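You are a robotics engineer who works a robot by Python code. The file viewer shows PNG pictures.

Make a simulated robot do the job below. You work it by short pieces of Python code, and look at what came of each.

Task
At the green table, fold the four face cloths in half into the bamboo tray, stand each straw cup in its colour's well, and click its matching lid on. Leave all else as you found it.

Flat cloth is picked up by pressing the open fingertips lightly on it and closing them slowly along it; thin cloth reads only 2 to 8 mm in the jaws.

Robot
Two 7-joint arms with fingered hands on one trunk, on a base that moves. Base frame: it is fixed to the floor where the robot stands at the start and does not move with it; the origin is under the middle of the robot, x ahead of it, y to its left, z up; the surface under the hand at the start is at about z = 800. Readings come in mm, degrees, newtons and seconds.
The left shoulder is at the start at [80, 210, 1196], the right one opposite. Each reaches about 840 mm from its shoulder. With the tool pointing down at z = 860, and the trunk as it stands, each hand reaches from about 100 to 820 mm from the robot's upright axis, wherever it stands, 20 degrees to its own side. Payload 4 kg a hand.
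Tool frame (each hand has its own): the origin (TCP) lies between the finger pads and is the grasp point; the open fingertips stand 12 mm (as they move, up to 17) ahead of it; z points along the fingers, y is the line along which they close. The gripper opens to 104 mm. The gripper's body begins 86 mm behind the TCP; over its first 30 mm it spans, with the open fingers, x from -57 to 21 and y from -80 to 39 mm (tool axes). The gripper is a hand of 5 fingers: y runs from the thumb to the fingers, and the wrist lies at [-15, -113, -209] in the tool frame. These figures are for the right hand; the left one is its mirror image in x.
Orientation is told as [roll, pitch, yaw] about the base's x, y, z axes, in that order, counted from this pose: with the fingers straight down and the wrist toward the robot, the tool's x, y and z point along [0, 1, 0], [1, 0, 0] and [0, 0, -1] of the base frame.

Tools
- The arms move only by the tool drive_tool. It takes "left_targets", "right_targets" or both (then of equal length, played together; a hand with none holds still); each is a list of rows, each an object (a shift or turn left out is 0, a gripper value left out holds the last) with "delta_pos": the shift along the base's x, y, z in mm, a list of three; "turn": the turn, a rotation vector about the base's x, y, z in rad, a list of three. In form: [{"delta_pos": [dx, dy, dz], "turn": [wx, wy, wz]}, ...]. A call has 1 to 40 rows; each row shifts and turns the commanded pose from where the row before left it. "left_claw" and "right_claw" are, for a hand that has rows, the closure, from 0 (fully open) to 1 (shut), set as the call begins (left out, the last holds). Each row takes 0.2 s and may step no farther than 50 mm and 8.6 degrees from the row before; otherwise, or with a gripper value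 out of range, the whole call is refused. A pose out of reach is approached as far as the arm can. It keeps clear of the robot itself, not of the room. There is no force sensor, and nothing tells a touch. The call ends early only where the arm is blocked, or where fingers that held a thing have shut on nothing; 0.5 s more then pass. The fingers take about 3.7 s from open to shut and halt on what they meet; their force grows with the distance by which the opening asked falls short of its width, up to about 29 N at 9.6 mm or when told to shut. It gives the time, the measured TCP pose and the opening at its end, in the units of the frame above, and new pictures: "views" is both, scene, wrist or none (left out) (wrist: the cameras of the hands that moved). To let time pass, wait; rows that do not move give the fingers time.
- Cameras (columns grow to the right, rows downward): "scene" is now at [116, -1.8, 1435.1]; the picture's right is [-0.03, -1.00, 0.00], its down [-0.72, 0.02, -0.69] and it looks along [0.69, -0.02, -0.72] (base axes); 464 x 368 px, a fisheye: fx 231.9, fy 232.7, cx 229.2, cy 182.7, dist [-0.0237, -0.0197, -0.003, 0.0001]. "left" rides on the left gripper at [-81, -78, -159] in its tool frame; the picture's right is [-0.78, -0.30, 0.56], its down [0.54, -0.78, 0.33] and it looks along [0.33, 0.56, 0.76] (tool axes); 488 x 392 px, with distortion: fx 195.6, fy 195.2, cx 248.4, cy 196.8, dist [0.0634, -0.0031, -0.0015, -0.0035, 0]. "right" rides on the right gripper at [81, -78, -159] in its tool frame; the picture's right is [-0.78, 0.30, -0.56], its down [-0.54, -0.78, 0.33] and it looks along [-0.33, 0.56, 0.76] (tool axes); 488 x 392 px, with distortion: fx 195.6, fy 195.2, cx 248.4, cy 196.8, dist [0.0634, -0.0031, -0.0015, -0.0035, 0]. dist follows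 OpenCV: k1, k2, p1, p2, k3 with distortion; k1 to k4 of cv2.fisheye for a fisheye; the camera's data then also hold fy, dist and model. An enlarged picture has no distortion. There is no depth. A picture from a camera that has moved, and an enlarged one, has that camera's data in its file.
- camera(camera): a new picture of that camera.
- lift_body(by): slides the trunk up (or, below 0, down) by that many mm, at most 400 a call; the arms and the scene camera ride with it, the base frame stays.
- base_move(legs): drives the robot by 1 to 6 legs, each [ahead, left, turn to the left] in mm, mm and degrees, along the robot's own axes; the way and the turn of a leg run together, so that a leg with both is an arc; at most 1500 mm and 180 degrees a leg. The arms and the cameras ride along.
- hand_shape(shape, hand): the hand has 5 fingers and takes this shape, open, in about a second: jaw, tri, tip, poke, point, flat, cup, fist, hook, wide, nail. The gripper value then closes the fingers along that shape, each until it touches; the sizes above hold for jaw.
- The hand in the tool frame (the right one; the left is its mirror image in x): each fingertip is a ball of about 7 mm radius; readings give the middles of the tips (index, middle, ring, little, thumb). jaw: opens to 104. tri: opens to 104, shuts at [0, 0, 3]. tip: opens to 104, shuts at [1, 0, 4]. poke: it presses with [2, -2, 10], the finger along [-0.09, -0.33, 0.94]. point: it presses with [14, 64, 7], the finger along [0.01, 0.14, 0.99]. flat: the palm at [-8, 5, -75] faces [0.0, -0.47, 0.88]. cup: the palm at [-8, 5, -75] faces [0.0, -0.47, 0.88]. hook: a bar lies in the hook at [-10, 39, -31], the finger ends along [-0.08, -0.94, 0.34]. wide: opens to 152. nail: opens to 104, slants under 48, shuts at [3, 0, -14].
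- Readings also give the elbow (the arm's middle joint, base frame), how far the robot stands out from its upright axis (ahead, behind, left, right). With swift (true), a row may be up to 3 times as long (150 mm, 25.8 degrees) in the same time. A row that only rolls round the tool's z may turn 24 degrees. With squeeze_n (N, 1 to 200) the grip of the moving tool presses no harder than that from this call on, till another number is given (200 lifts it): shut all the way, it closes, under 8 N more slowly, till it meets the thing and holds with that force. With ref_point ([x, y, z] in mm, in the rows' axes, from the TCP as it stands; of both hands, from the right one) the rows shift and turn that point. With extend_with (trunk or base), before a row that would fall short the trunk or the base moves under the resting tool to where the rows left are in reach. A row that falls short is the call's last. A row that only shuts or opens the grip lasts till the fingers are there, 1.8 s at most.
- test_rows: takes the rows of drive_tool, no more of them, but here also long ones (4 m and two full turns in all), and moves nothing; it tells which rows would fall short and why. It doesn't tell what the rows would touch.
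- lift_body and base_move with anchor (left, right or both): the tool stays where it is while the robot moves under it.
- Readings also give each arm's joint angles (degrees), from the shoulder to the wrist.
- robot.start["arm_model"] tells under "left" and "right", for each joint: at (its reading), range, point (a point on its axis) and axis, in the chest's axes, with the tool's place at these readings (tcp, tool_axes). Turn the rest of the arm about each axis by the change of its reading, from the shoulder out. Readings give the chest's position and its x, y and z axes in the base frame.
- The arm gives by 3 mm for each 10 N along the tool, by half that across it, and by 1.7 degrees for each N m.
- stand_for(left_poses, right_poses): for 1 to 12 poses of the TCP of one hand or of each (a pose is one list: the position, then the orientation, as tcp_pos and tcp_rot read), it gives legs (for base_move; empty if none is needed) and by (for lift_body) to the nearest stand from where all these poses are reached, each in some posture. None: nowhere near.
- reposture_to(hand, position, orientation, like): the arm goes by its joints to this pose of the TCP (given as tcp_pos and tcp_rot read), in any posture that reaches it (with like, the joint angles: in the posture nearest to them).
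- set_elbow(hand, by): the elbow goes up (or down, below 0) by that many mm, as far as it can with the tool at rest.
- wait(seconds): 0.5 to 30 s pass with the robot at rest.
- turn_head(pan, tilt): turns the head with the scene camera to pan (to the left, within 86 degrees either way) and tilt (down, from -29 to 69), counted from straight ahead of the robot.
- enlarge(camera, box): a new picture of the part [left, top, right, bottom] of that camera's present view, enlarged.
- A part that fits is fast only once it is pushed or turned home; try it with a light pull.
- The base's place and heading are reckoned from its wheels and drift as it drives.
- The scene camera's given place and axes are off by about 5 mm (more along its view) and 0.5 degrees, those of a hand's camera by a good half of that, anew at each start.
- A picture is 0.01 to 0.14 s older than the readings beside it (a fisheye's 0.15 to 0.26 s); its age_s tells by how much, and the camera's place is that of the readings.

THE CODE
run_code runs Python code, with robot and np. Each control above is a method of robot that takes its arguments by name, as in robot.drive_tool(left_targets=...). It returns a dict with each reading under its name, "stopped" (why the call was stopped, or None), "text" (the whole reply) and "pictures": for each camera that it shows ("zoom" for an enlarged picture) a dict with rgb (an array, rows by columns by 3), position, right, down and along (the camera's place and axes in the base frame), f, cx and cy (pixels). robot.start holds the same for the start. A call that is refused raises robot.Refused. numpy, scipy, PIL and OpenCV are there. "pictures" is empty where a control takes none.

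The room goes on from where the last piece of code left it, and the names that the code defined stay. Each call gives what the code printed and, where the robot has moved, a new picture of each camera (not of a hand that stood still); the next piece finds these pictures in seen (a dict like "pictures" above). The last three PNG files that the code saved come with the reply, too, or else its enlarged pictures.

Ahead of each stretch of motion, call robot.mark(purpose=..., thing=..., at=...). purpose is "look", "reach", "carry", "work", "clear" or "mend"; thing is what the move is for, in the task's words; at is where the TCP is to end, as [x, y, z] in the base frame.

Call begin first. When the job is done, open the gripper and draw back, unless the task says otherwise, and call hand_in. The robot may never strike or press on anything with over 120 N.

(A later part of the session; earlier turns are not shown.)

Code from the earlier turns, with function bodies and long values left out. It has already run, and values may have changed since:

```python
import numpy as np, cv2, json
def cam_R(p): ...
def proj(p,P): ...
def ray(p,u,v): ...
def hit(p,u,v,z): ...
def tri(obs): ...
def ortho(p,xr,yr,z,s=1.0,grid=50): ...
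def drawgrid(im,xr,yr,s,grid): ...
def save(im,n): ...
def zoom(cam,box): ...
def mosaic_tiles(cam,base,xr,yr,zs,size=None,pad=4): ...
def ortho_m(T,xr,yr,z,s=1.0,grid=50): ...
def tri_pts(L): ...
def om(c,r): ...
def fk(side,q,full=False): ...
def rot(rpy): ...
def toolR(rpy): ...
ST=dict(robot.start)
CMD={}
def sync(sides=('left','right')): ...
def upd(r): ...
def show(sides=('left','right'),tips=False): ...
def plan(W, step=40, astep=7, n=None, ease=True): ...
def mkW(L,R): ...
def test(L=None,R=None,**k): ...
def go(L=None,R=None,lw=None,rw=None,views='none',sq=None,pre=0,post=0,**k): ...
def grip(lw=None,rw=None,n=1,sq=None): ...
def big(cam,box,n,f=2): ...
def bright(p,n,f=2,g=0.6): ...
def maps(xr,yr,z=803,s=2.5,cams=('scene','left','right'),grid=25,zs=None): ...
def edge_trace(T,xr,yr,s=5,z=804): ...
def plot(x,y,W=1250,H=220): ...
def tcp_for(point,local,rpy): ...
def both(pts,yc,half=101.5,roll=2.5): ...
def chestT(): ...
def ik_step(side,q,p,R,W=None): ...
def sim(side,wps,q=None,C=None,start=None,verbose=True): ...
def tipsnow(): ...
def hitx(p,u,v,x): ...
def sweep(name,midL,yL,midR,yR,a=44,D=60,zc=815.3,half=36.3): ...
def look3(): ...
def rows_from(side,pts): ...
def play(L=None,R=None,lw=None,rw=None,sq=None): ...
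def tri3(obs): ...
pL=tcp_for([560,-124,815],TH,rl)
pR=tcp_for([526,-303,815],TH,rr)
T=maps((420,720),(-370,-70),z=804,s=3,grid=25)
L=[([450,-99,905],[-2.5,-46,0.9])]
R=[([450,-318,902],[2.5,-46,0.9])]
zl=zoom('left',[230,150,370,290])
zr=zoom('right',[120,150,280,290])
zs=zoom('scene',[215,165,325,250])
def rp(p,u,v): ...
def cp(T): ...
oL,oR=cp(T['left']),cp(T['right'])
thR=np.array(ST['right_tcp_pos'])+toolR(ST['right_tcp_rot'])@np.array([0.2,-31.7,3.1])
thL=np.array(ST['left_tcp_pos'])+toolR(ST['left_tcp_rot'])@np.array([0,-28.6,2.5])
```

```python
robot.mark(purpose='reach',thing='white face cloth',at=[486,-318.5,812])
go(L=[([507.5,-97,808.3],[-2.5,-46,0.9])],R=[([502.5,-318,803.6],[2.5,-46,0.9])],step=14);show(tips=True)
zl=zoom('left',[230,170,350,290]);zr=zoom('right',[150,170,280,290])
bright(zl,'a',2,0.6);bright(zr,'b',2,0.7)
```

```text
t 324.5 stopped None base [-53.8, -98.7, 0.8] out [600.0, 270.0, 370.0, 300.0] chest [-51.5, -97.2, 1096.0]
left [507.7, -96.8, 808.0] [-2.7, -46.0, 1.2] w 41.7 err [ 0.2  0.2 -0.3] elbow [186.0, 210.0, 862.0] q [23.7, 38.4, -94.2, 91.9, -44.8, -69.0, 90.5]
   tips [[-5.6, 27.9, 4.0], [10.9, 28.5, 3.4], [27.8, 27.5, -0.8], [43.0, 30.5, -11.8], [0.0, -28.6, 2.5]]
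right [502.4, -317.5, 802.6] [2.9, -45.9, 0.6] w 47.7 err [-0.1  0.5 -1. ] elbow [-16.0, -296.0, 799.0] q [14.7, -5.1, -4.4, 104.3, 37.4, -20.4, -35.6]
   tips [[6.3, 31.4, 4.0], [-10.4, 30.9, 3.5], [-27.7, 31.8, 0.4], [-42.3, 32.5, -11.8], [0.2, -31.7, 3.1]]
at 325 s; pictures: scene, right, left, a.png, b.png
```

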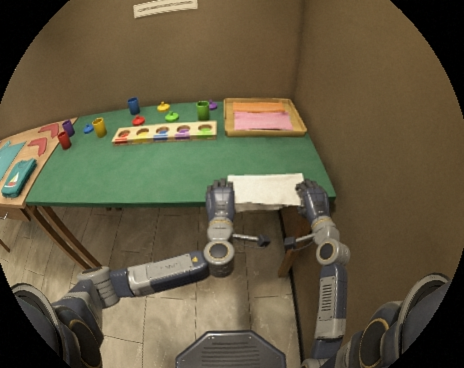

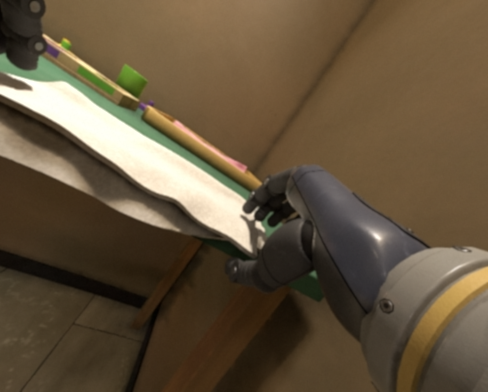

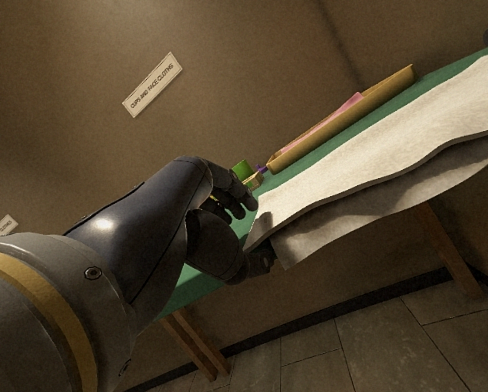

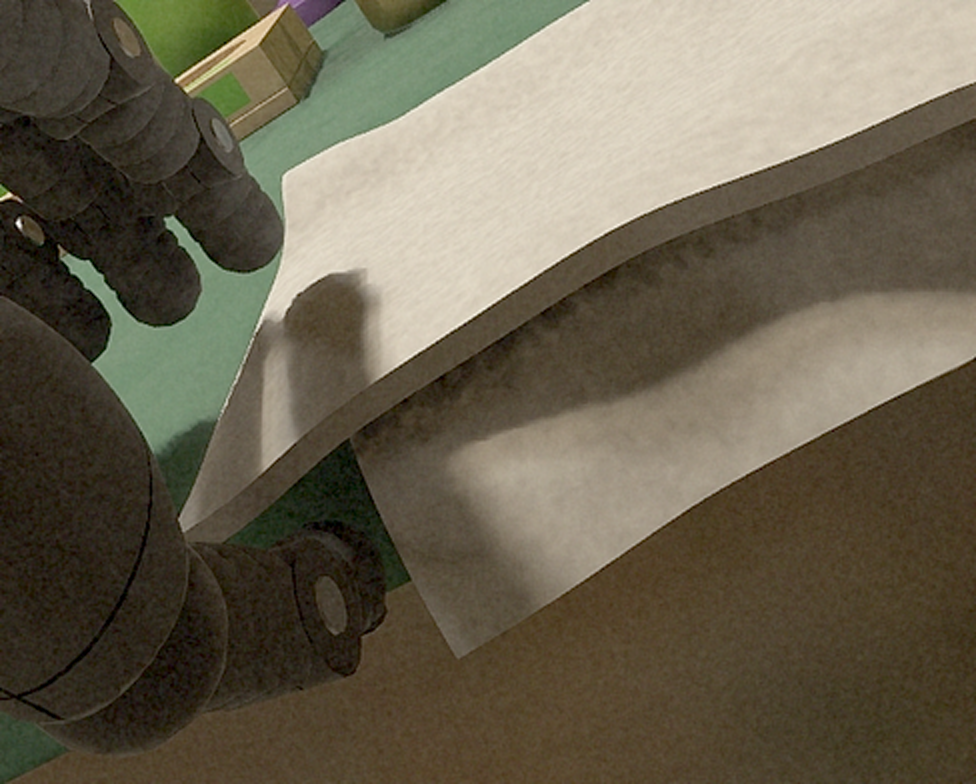

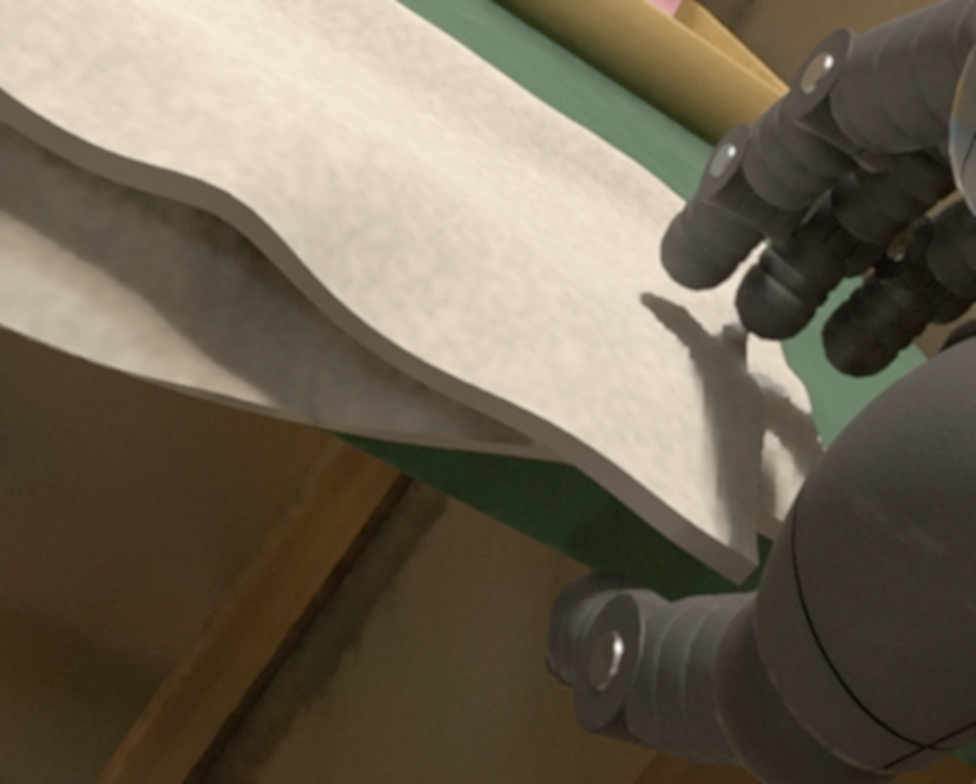

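```python
robot.mark(purpose='reach',thing='white face cloth',at=[486,-318.5,812])
u=np.r_[np.arange(1,9)/8,1,1,1];ul=np.r_[np.arange(1,8)/7,1,1,1,1]
play(L=[(np.array([507.5,-97,808.3])*(1-a)+a*np.array([493.8,-97,811.0]),[-2.5,-46,0.9]) for a in ul],R=[(np.array([502.5,-318,803.6])*(1-a)+a*np.array([485.6,-318,812.8]),[2.5,-46,0.9]) for a in u],lw=1,rw=1);show(tips=True)
zl=zoom('left',[230,180,330,280]);zr=zoom('right',[170,180,280,280])
bright(zl,'a',2,0.6);bright(zr,'b',2,0.7)
```

```text
t 327.2 stopped None base [-53.8, -98.7, 0.8] out [570.0, 270.0, 370.0, 300.0] chest [-51.7, -97.3, 1095.9]
left [494.6, -97.2, 811.5] [-2.8, -46.2, 1.3] w 0.0 err [ 0.8 -0.2  0.5] elbow [183.0, 212.0, 861.0] q [24.9, 37.9, -96.3, 94.4, -45.4, -71.1, 90.1]
   tips [[-7.1, 8.6, 5.0], [12.1, 2.5, 6.0], [26.7, 0.1, 0.2], [42.5, 2.7, -12.4], [-0.2, -6.5, 4.1]]
right [485.4, -317.6, 811.6] [2.9, -45.9, 0.5] w 0.0 err [-0.2  0.4 -1.2] elbow [-31.0, -292.0, 802.0] q [14.9, -8.0, -3.9, 108.4, 37.2, -21.8, -35.4]
   tips [[5.5, 6.1, 5.0], [-10.3, 2.9, 4.8], [-26.6, -0.7, 0.0], [-43.0, 2.4, -12.1], [-0.3, -10.0, 3.3]]
at 327 s; pictures: scene, right, left, a.png, b.png
```

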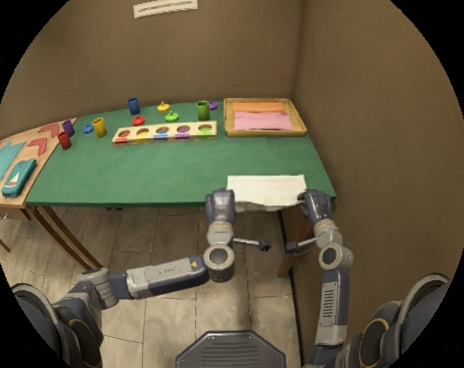

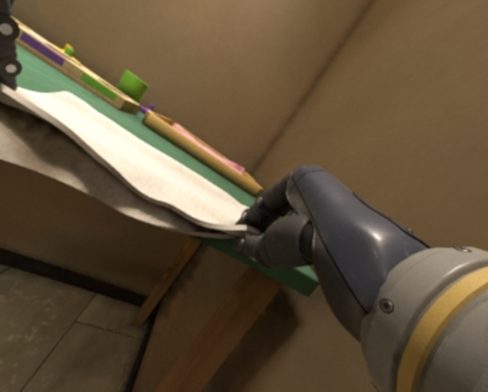

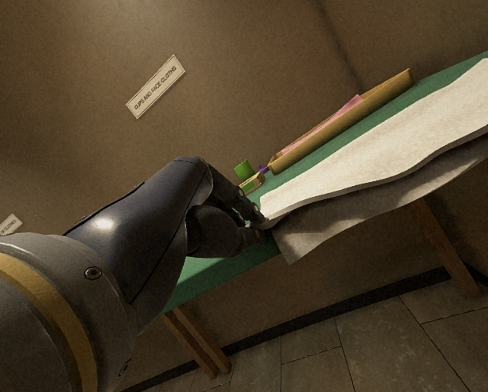

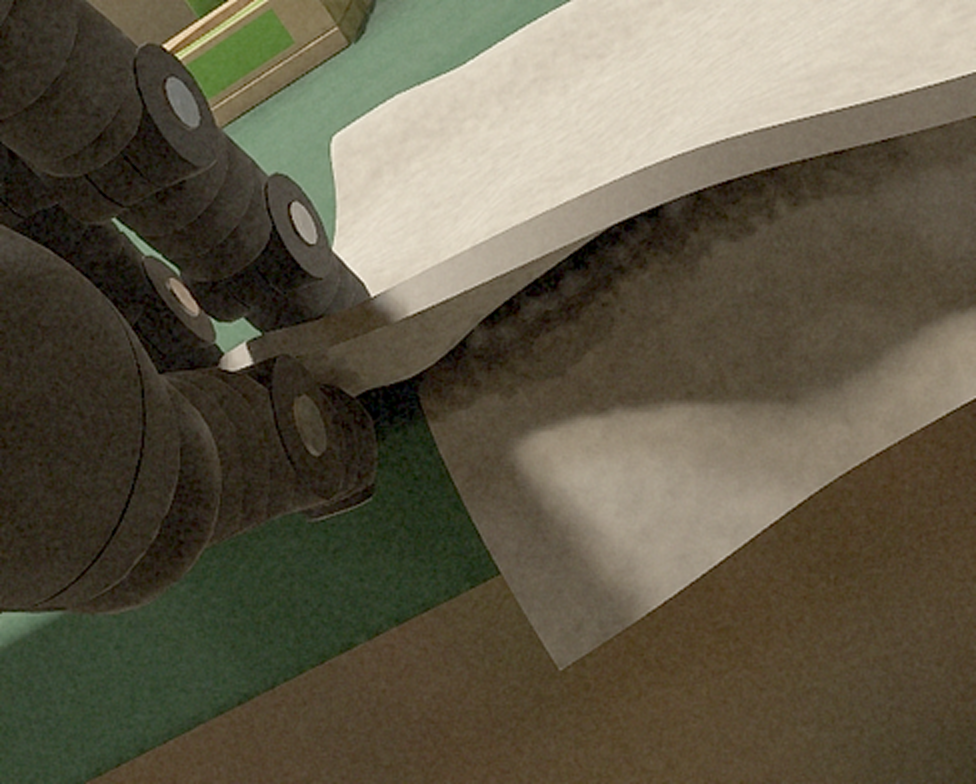

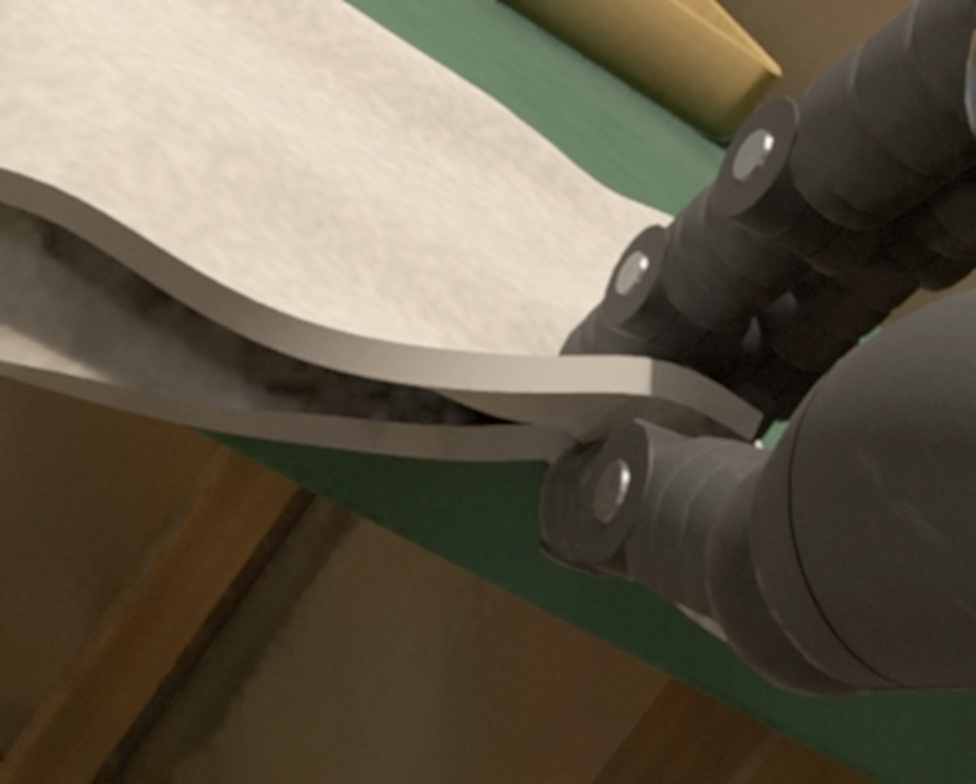

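```python
robot.mark(purpose='carry',thing='white face cloth',at=[503,-322,855])
go(L=[([497,-97,825],None),([508,-99,855],[-2.5,-42,0.9])],R=[([488,-318,827],None),([502,-321,856],[2.5,-42,0.9])],step=10);show(tips=True)
zl=zoom('left',[220,150,380,310]);zr=zoom('right',[130,150,300,320])
bright(zl,'a',2,0.6);bright(zr,'b',2,0.7)
```

```text
t 329.1 stopped None base [-53.8, -98.7, 0.8] out [580.0, 270.0, 360.0, 300.0] chest [-51.1, -97.3, 1095.9]
left [507.5, -99.1, 854.2] [-2.5, -42.1, 0.9] w 0.0 err [-0.5 -0.1 -0.8] elbow [205.0, 206.0, 874.0] q [20.6, 42.6, -86.8, 98.8, -32.9, -73.4, 79.5]
   tips [[-7.1, 8.6, 5.0], [13.0, 2.2, 4.8], [26.7, 0.1, 0.2], [42.5, 2.7, -12.4], [-0.1, -6.1, 4.6]]
right [502.5, -320.7, 855.1] [3.0, -41.9, 0.5] w 0.0 err [ 0.5  0.3 -0.9] elbow [14.0, -304.0, 796.0] q [16.6, 1.0, -6.1, 112.8, 20.9, -36.8, -17.1]
   tips [[6.2, 6.5, 5.0], [-11.1, 2.8, 6.3], [-26.6, -0.7, 0.0], [-43.0, 2.4, -12.1], [-0.5, -8.9, 3.9]]
at 329 s; pictures: scene, right, left, a.png, b.png
```

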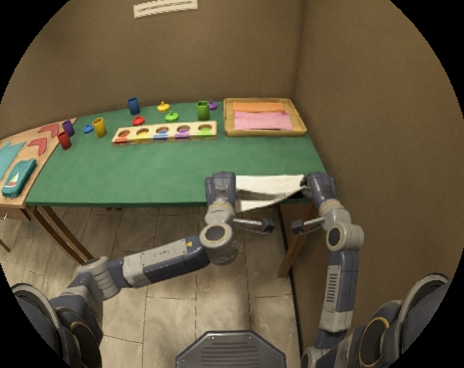

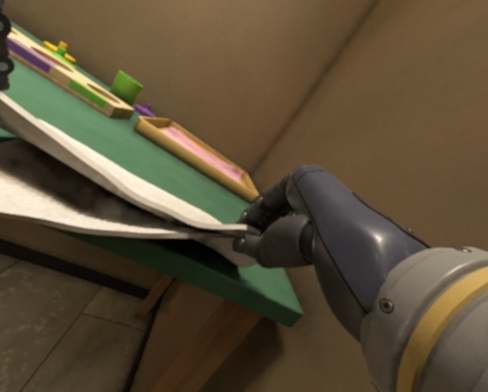

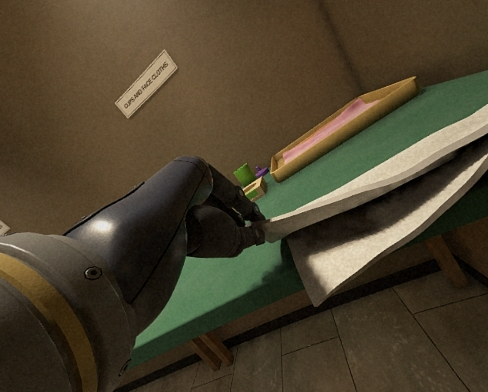

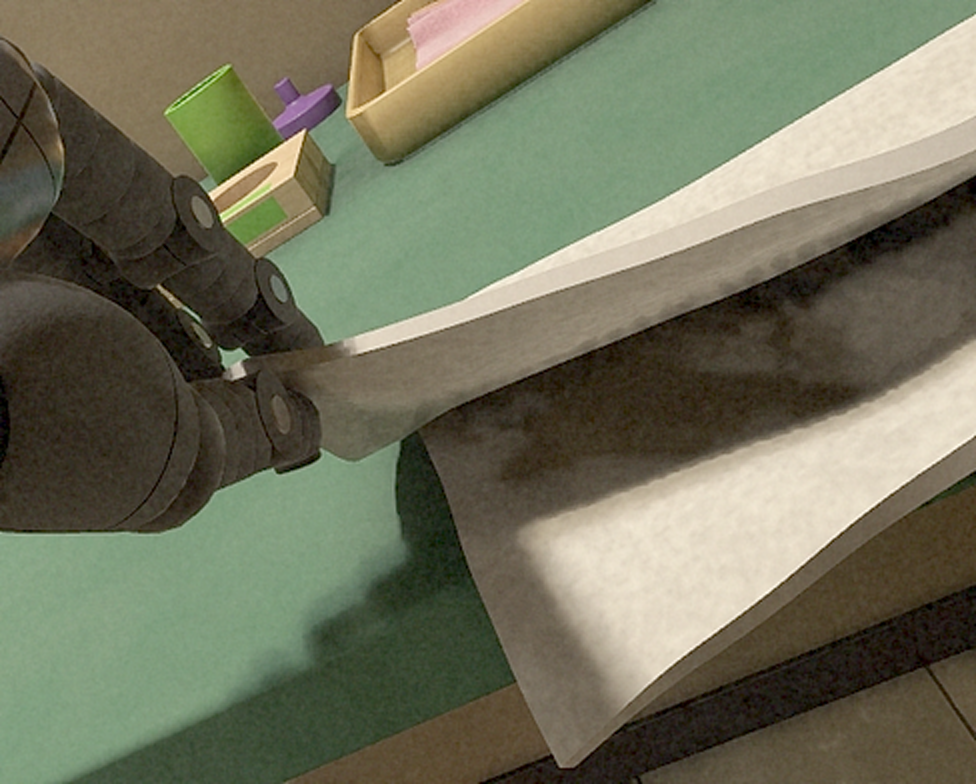

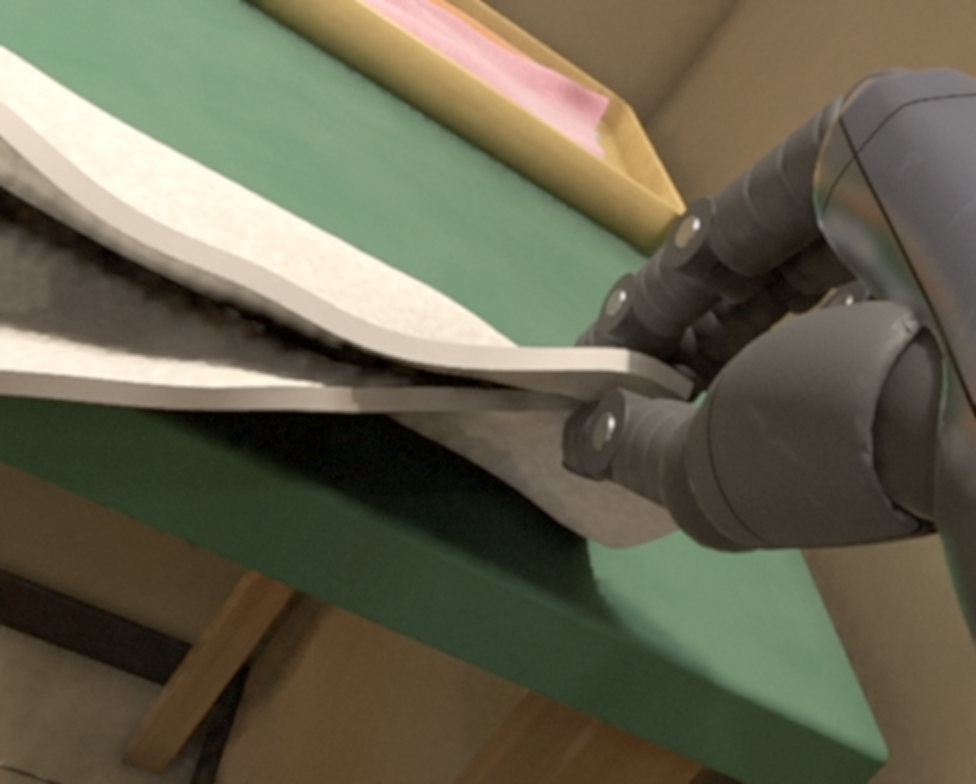

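```python
robot.mark(purpose='carry',thing='white face cloth',at=[550,-325,925])
go(L=[([550,-101,925],[-2.5,-20,0.9])],R=[([550,-324,926],[2.5,-20,0.9])],step=14);show(tips=True)
zl=zoom('left',[220,60,488,330]);zr=zoom('right',[30,100,300,340])
bright(zl,'a',2,0.6);bright(zr,'b',2,0.7)
```

```text
t 331.3 stopped None base [-53.8, -98.7, 0.8] out [630.0, 270.0, 330.0, 300.0] chest [-50.1, -97.4, 1096.8]
left [550.1, -101.1, 924.3] [-2.6, -20.0, 1.0] w 0.0 err [ 0.1 -0.1 -0.7] elbow [279.0, 175.0, 951.0] q [8.9, 62.6, -62.6, 90.1, 9.5, -84.5, 59.5]
   tips [[-7.1, 8.6, 5.0], [13.0, 2.2, 4.8], [26.7, 0.1, 0.2], [42.5, 2.7, -12.4], [0.6, -6.3, 4.2]]
right [550.6, -323.8, 924.3] [3.0, -19.9, 0.6] w 0.0 err [ 0.6  0.2 -1.7] elbow [187.0, -344.0, 844.0] q [13.4, 36.5, -6.5, 102.6, 11.3, -81.8, -1.0]
   tips [[6.2, 6.5, 5.0], [-11.1, 2.8, 6.3], [-26.6, -0.7, 0.0], [-43.0, 2.4, -12.1], [-0.5, -8.9, 3.9]]
at 332 s; pictures: scene, right, left, a.png, b.png
```

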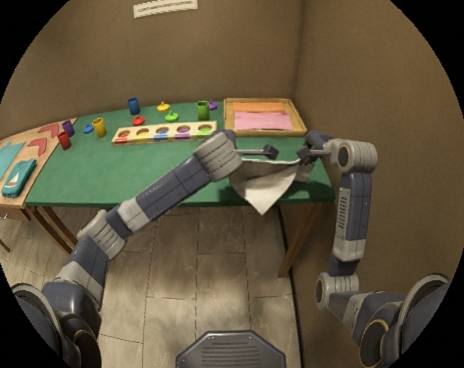

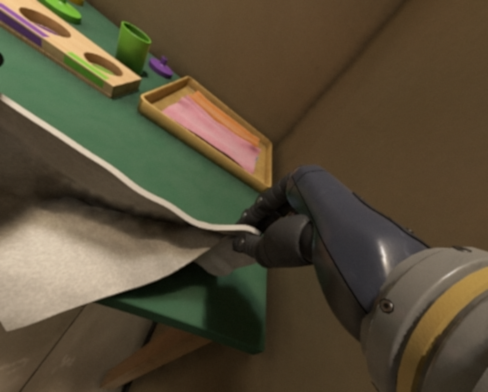

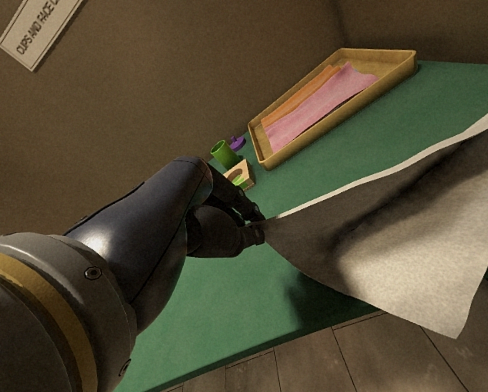

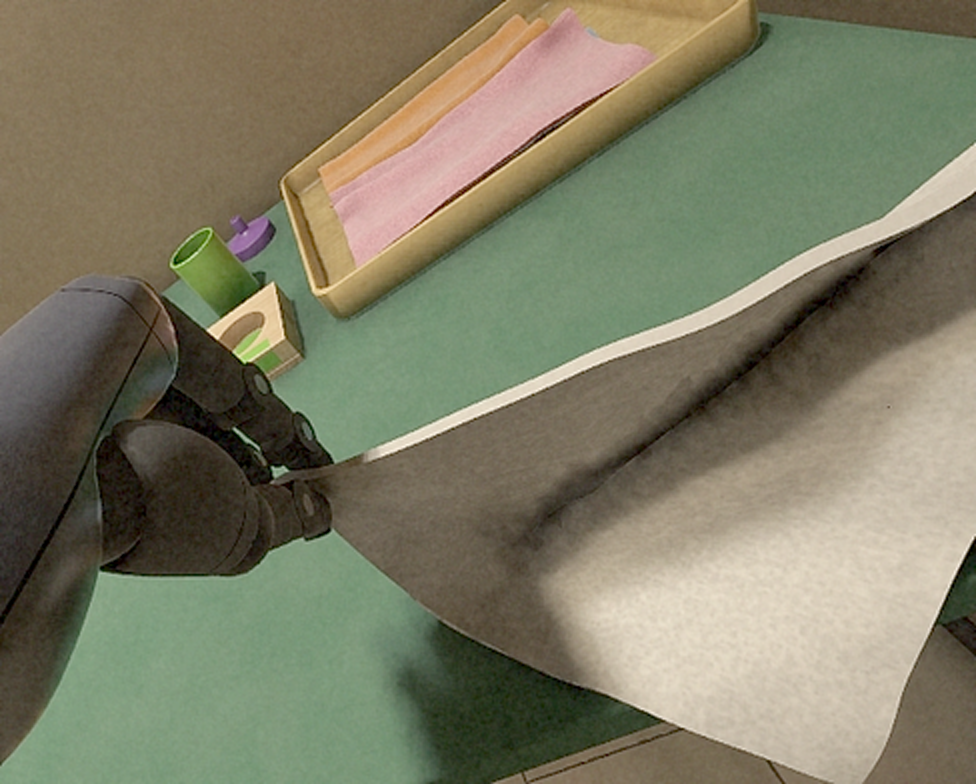

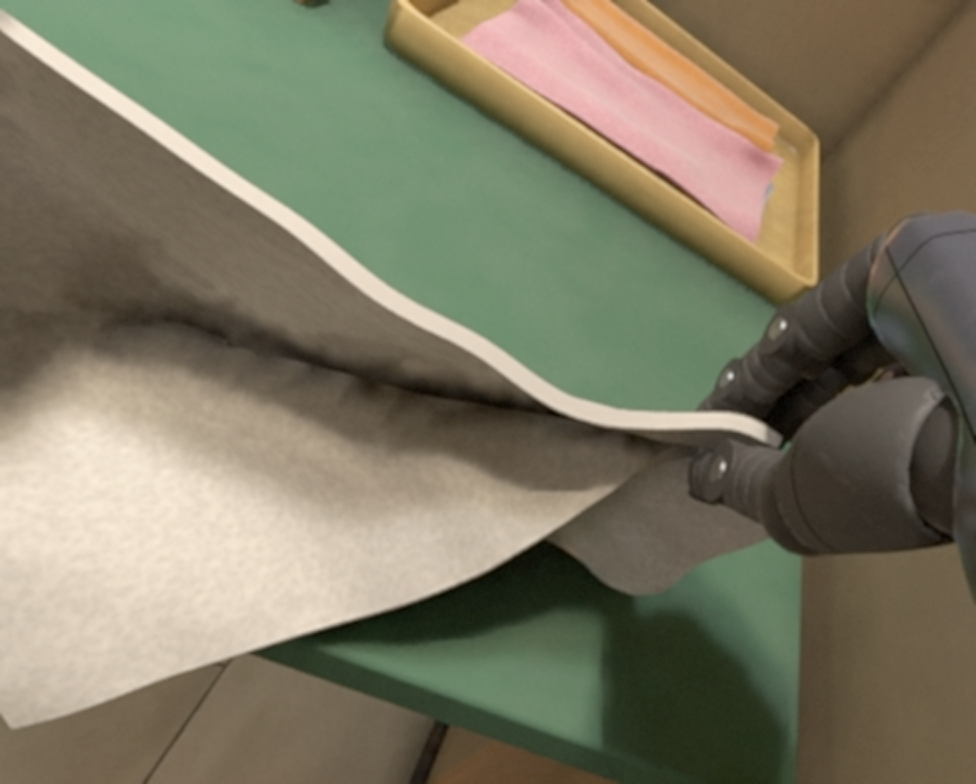

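```python
robot.mark(purpose='carry',thing='white face cloth',at=[560,-324,950])
go(R=[([555,-324,945],[2.5,-14,0.9])],sq=1,rw=0,n=4,post=3);show(tips=True)
zr=zoom('right',[195,195,275,275]);bright(zr,'b',2,0.6)
zs=zoom('scene',[220,130,330,225]);bright(zs,'c',2,0.7)
```

```text
t 334.2 stopped None base [-53.8, -98.7, 0.8] out [640.0, 270.0, 330.0, 310.0] chest [-50.1, -97.4, 1096.8]
left [550.1, -101.0, 924.4] [-2.6, -20.1, 1.0] w 0.0 err [ 0.1  0.  -0.6] elbow [279.0, 176.0, 950.0] q [8.9, 62.5, -62.6, 90.2, 9.4, -84.5, 59.5]
   tips [[-7.1, 8.6, 5.0], [13.0, 2.2, 4.8], [26.7, 0.1, 0.2], [42.5, 2.7, -12.4], [0.6, -6.3, 4.2]]
right [555.8, -323.6, 944.0] [2.7, -14.0, 0.7] w 0.0 err [ 0.8  0.4 -1. ] elbow [223.0, -349.0, 871.0] q [12.7, 45.2, -6.6, 97.3, 11.2, -90.9, 0.5]
   tips [[5.8, 8.5, 5.0], [-11.1, 2.8, 6.3], [-26.6, -0.7, 0.0], [-43.0, 2.4, -12.1], [3.1, -8.5, 3.9]]
at 334 s; pictures: scene, right, b.png, c.png
```

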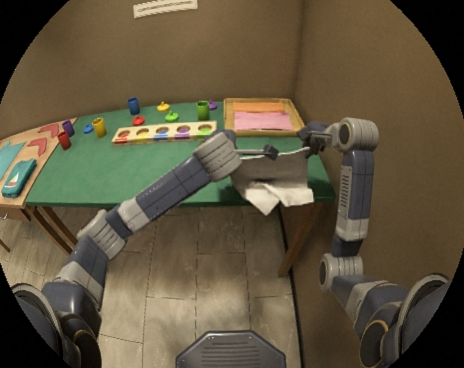

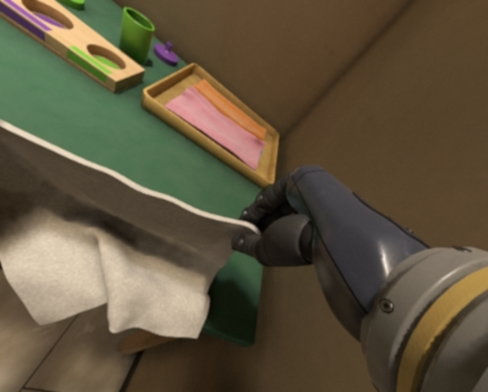

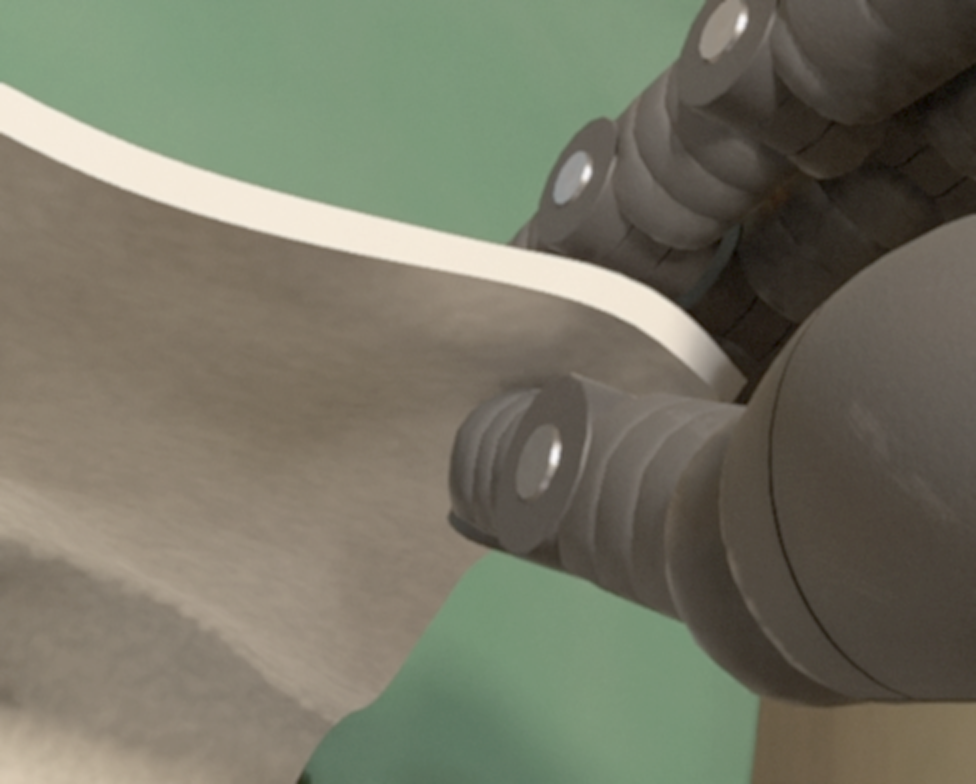

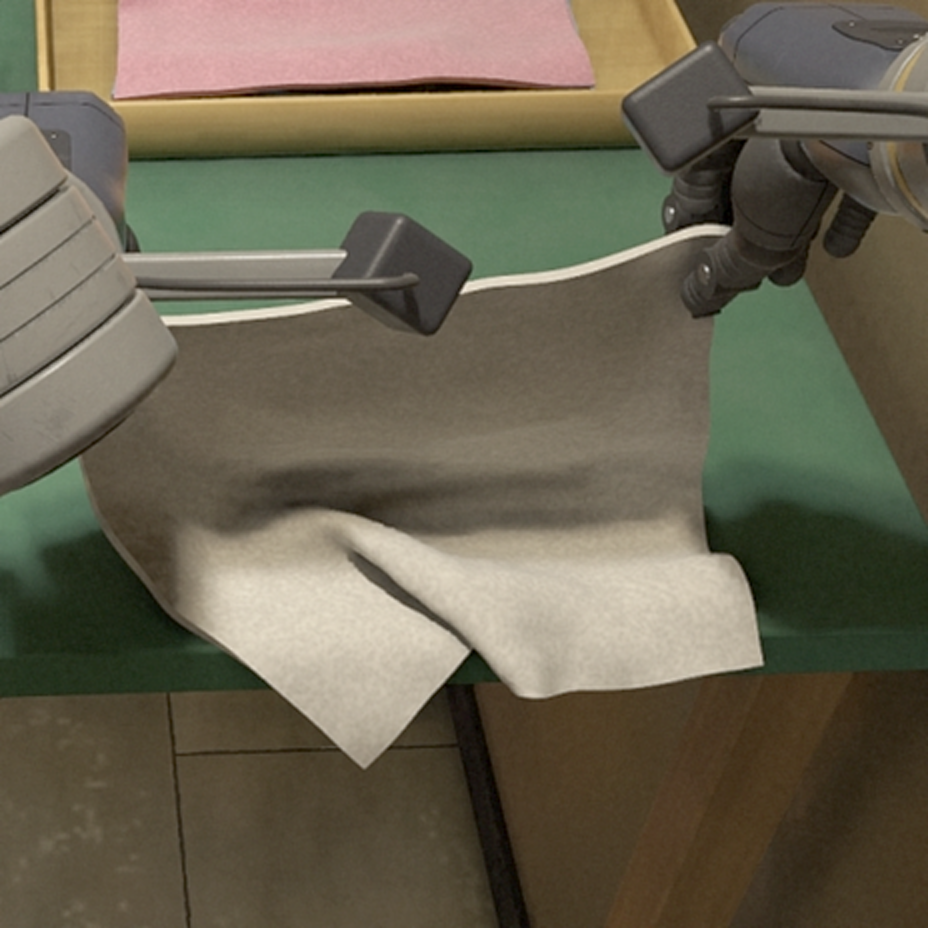

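```python
robot.mark(purpose='carry',thing='white face cloth',at=[500,-335,1090])
c,A=chestT();C=(c+[0,0,98],A)
for side,sg in(('left',1),('right',-1)):
    y=-223+sg*112
    sim(side,[([520,y,1090],[-sg*2.5,-28,0.9]),([470,y,1062],[-sg*2.5,-25,0.9]),([600,y,950],[-sg*2.5,-15,0.9]),([540,y,900],[-sg*2.5,-35,0.9]),([475,y,858],[-sg*2.5,-46,0.9])],C=C,start=np.r_[CMD[side][0]+[0,0,98],CMD[side][1]])
go(L=[([520,-111,992],[-2.5,-28,0.9])],R=[([520,-335,993],[2.5,-28,0.9])],sq=8,rw=1,step=14)
r=upd(robot.lift_body(by=98));sync();show(tips=True)
ps,pl,pr=look3()
zs=zoom('scene',[205,115,345,245]);bright(zs,'c',2,0.7)
```

```text
left [ 520 -111 1090] q [  7.1  67.  -62.1  98.7   5.8 -92.3  61.4] elbow [ 291.9  167.9 1069. ] wrist [ 321.7  -90.  1220.8] err 0.0
left [ 470 -111 1062] q [  7.4  62.5 -65.1 106.9   4.3 -99.5  64.2] elbow [ 281.3  168.4 1048.9] wrist [ 278.8  -89.9 1202.9] err 0.0
left [ 600 -111  950] q [  4.8  61.6 -63.2  71.2  11.9 -70.8  58.5] elbow [ 280.9  156.1 1044.1] wrist [ 436.1  -89.5 1121.9] err 0.0
left [ 540 -111  900] q [ 14.6  42.2 -79.9  86.2 -26.9 -66.1  79.4] elbow [210.9 184.9 970.4] wrist [ 327.2  -90.2 1005.7] err 0.0
left [ 475 -111  858] q [ 24.6  28.5 -96.4  87.3 -56.3 -67.4  94.8] elbow [146.9 193.3 932.4] wrist [245.9 -90.5 921.2] err 0.0
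right [ 520 -335 1090] q [ 15.3  38.8  -4.6 112.8  13.9 -86.6  -1.8] elbow [ 196.2 -351.6  948. ] wrist [ 322.4 -362.3 1220.7] err 0.0
right [ 470 -335 1062] q [ 16.9  30.9  -4.2 122.1  14.8 -91.2  -2.7] elbow [ 161.2 -346.4  926.9] wrist [ 279.5 -362.2 1202.9] err 0.0
right [ 600 -335  950] q [ 12.9  37.9  -6.6  84.6  11.3 -70.5  -4. ] elbow [ 194.1 -344.6  945.4] wrist [ 436.9 -361.7 1121.9] err 0.0
right [ 540 -335  900] q [ 17.    8.4  -6.3  99.5  20.8 -37.9 -17.8] elbow [  52.3 -315.6  894.9] wrist [ 327.9 -362.5 1005.6] err 0.0
right [ 475 -335  858] q [ 16.1 -10.9  -0.7 100.4  69.2 -18.6 -68.8] elbow [ -43.8 -286.9  903.9] wrist [ 246.7 -362.7  921.1] err 0.0
t 338.1 stopped None base [-53.9, -98.7, 0.8] out [600.0, 270.0, 330.0, 310.0] chest [-49.9, -97.5, 1195.0]
left [520.8, -111.1, 1088.0] [-2.4, -27.9, 0.9] w 0.0 err [0. 0. 0.] elbow [291.0, 169.0, 1069.0] q [7.1, 67.0, -62.4, 98.9, 5.7, -92.5, 61.7]
   tips [[-6.9, 8.2, 5.6], [11.4, 3.4, 5.8], [26.7, 0.1, 0.2], [42.5, 2.7, -12.4], [0.2, -5.3, 3.1]]
right [520.6, -335.1, 1088.8] [2.8, -27.7, 0.6] w 0.0 err [0. 0. 0.] elbow [195.0, -352.0, 948.0] q [15.9, 38.7, -5.0, 113.2, 14.3, -86.9, -1.3]
   tips [[7.0, 7.9, 5.2], [-11.8, 1.9, 4.9], [-26.6, -0.7, 0.0], [-43.0, 2.4, -12.1], [1.8, -8.2, 3.6]]
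at 340 s; pictures: scene, right, left, c.png
```

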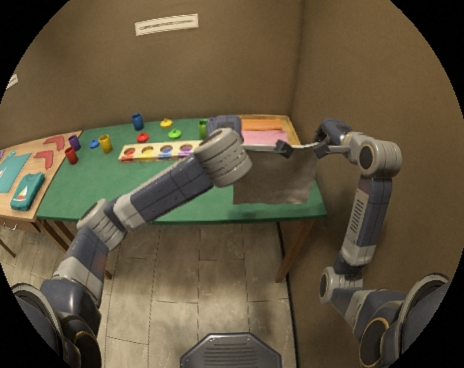

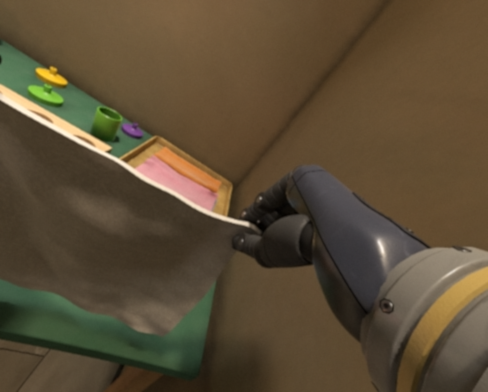

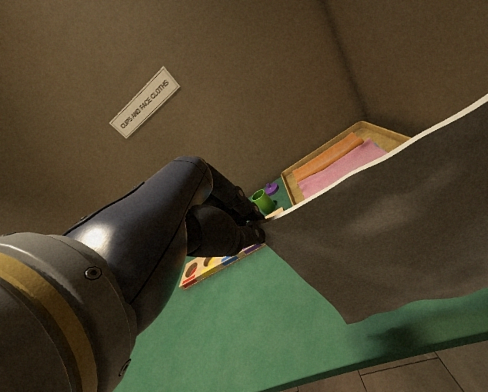

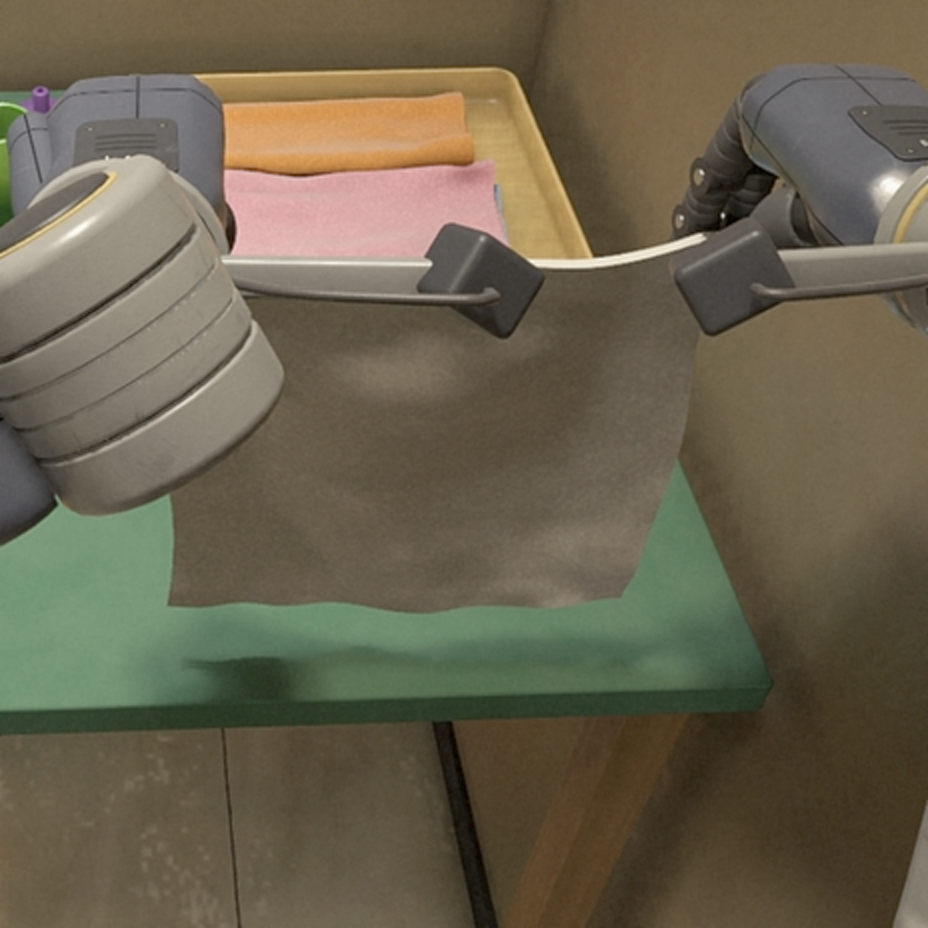

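```python
print('BL',tri3([rp(zs,169,605),rp(pl,348*2,323*2)]),'BR',tri3([rp(zs,622,597),rp(pr,163*2,334*2)]))
robot.mark(purpose='carry',thing='white face cloth',at=[850,-365,1089])
r=upd(robot.base_move(legs=[[325,-32,0]]));sync();show()
T=maps((780,1180),(-480,-40),z=826,s=2.2,grid=25)
```

```text
BL (array([ 527.9, -117.5,  855. ]), [2.6, 2.6]) BR (array([ 514.8, -354. ,  872. ]), [4.2, 4.2])
t 343.0 stopped None base [268.4, -121.7, 0.6] out [600.0, 270.0, 330.0, 310.0] chest [272.2, -126.1, 1195.0]
left [842.5, -143.2, 1088.5] [-2.4, -27.9, 0.6] w 0.0 err [0. 0. 0.] elbow [615.0, 138.0, 1070.0] q [7.0, 67.1, -62.3, 98.9, 5.8, -92.7, 61.6]
right [841.6, -367.0, 1089.6] [2.8, -27.7, 0.3] w 0.0 err [0. 0. 0.] elbow [516.0, -383.0, 949.0] q [15.9, 38.9, -5.1, 113.1, 14.2, -87.0, -1.2]
at 346 s; pictures: scene, right, left, a.png, b.png, c.png
```

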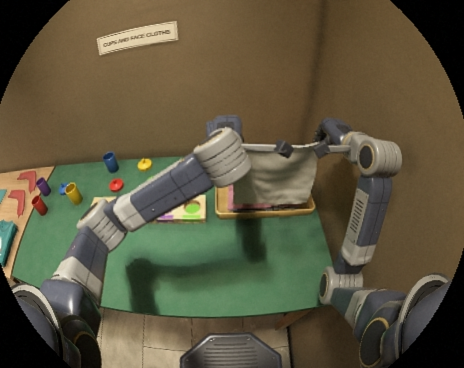

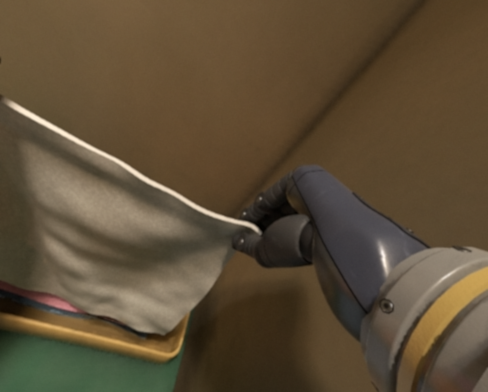

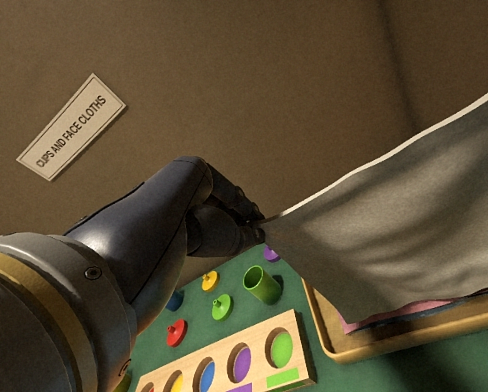

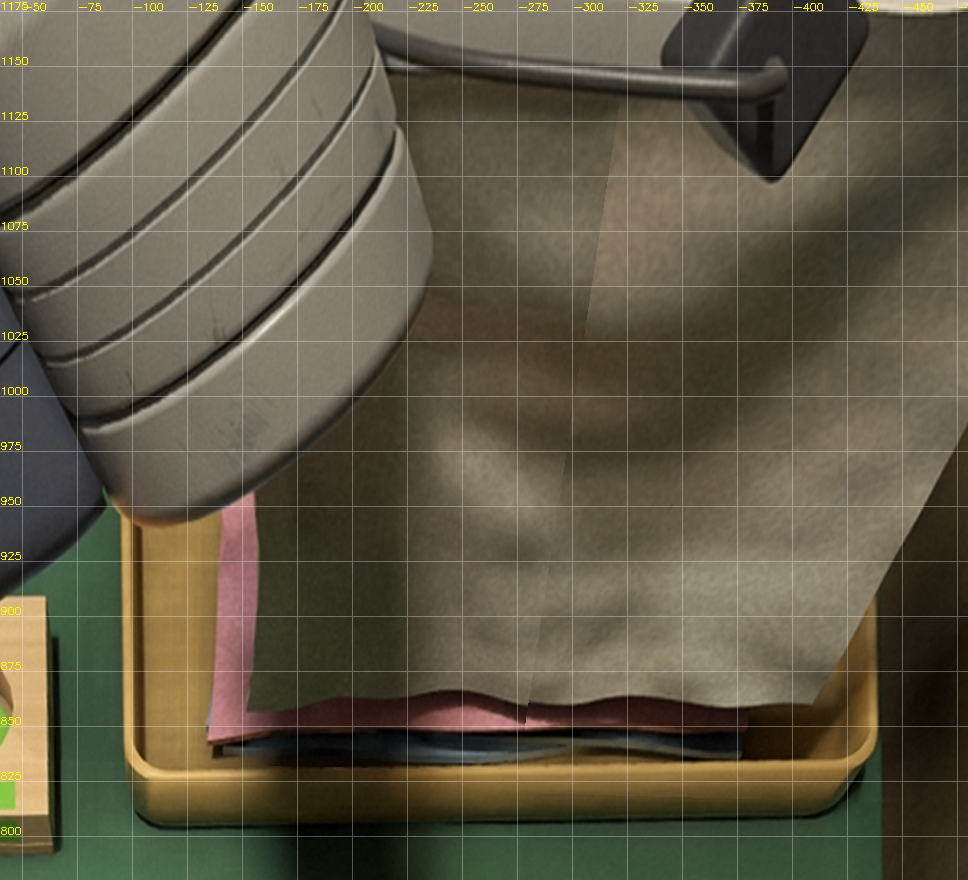

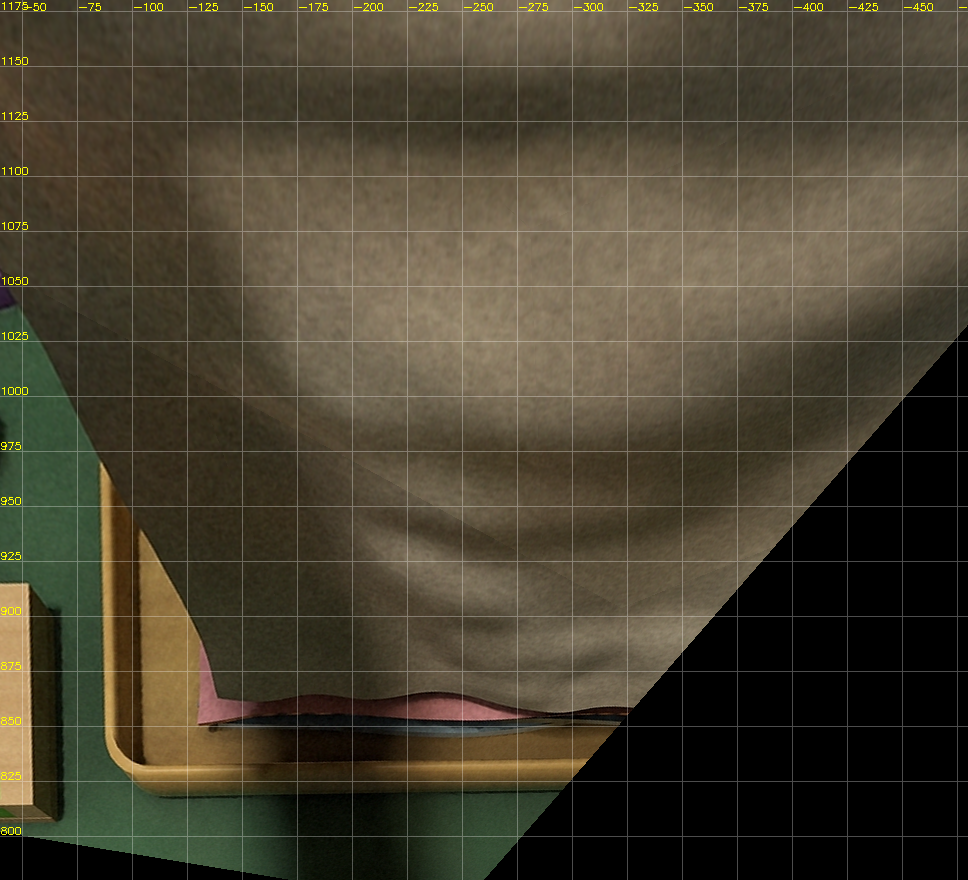

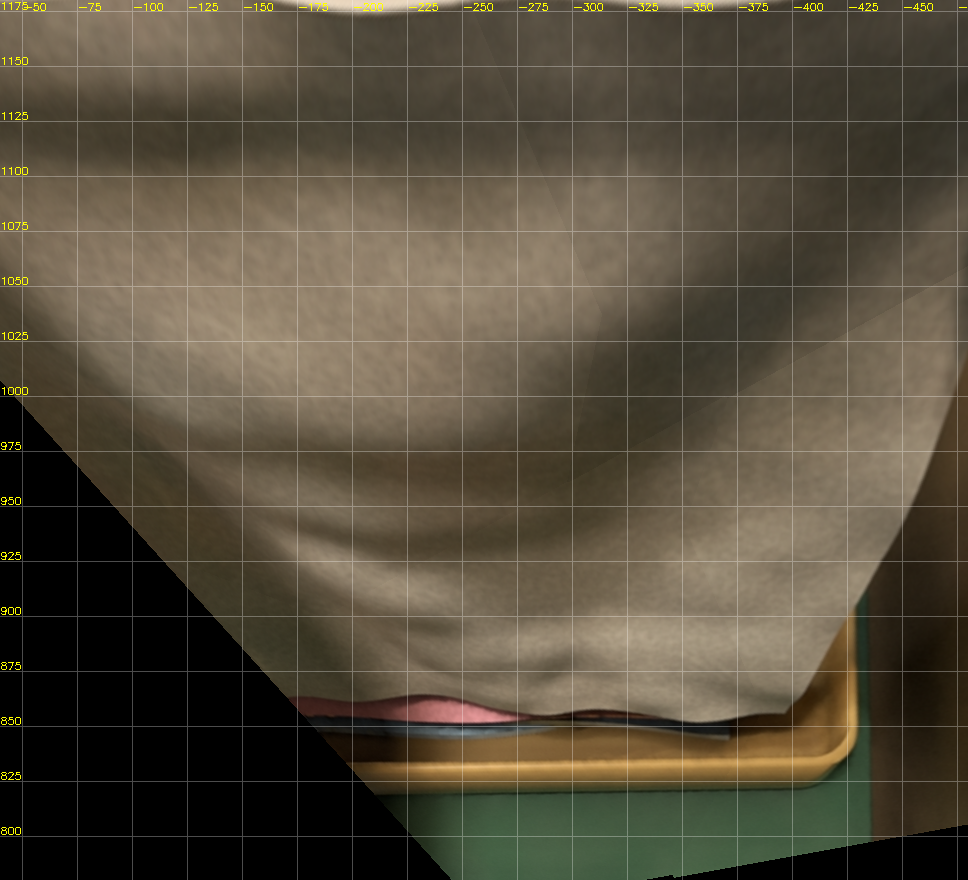

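```python
ps,pl,pr=look3()
print('BL',tri3([(ps,np.array([856,-152,826])+[5,5,0]),(pl,np.array([862,-139,826])+[-2,0,0])]))
print('BR',tri3([(ps,np.array([860,-409,826])+[5,5,0]),(pr,[856,-396,826])]))
print('pinkL',tri3([(ps,np.array([843,-134,826])+[5,5,0]),(pl,np.array([851,-130,826])+[-2,0,0])]))
print(ps['position'],pl['position'],pr['position'])
```

```text
BL (array([ 851.3, -144.5,  841.4]), [2.7, 2.7])
BR (array([ 842.9, -389.5,  854.9]), [1.5, 1.5])
pinkL (array([ 850.5, -129.1,  822.6]), [0.1, 0.1])
[ 385.  -128.1 1434.5] [ 696.5 -218.7 1196. ] [ 695.2 -294.2 1198. ]
at 346 s; pictures: none, as the robot has not moved
```

```python
robot.mark(purpose='work',thing='white face cloth',at=[872,-366,858])
P=[(849,1074,-27,0),(854,1058,-26,0),(882,1029,-24,0),(932,983,-21,0),(978,942,-20,-1),(990,929,-20,-2),(972,929,-23,-3),(936,916,-30,-5),(902,889,-38,-7),(881,866,-44,-8),(873,858,-46,-8)]
L=[([x,-134+dy,z],[-2.5,p,0.6]) for x,z,p,dy in P];R=[([x+4,-358+dy,z-2*(z>950)],[2.5,p,0.6]) for x,z,p,dy in P]
test(L,R,step=16);sim('right',R[-2:])
go(L=L[:6],R=R[:6],step=16);show()
T=maps((780,1180),(-480,-40),z=827,s=2.2,grid=25)
```

```text
every row is in reach
right [ 885 -366  866] q [ 20.2   6.9 -10.5  87.6  42.9 -17.8 -40.4] elbow [ 365.1 -345.   894.5] wrist [ 658.9 -392.6  937. ] err 0.0
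right [ 877 -366  858] q [ 23.    4.6 -12.8  86.9  57.  -14.9 -54.9] elbow [ 353.4 -341.9  894.1] wrist [ 648.6 -392.6  921.1] err 0.0
t 350.0 stopped None base [268.5, -121.7, 0.6] out [760.0, 270.0, 310.0, 310.0] chest [272.2, -126.1, 1195.2]
left [989.5, -136.3, 930.0] [-2.4, -20.3, 0.6] w 0.0 err [-0.5 -0.3  1. ] elbow [610.0, 110.0, 1052.0] q [1.2, 63.2, -62.8, 55.4, 7.7, -55.7, 59.5]
right [993.8, -360.0, 929.2] [2.4, -20.2, 0.6] w 0.0 err [-0.2  0.   0.2] elbow [538.0, -372.0, 964.0] q [10.7, 43.5, -7.2, 67.3, 11.7, -53.4, -4.5]
at 350 s; pictures: scene, right, left, a.png, b.png, c.png
```

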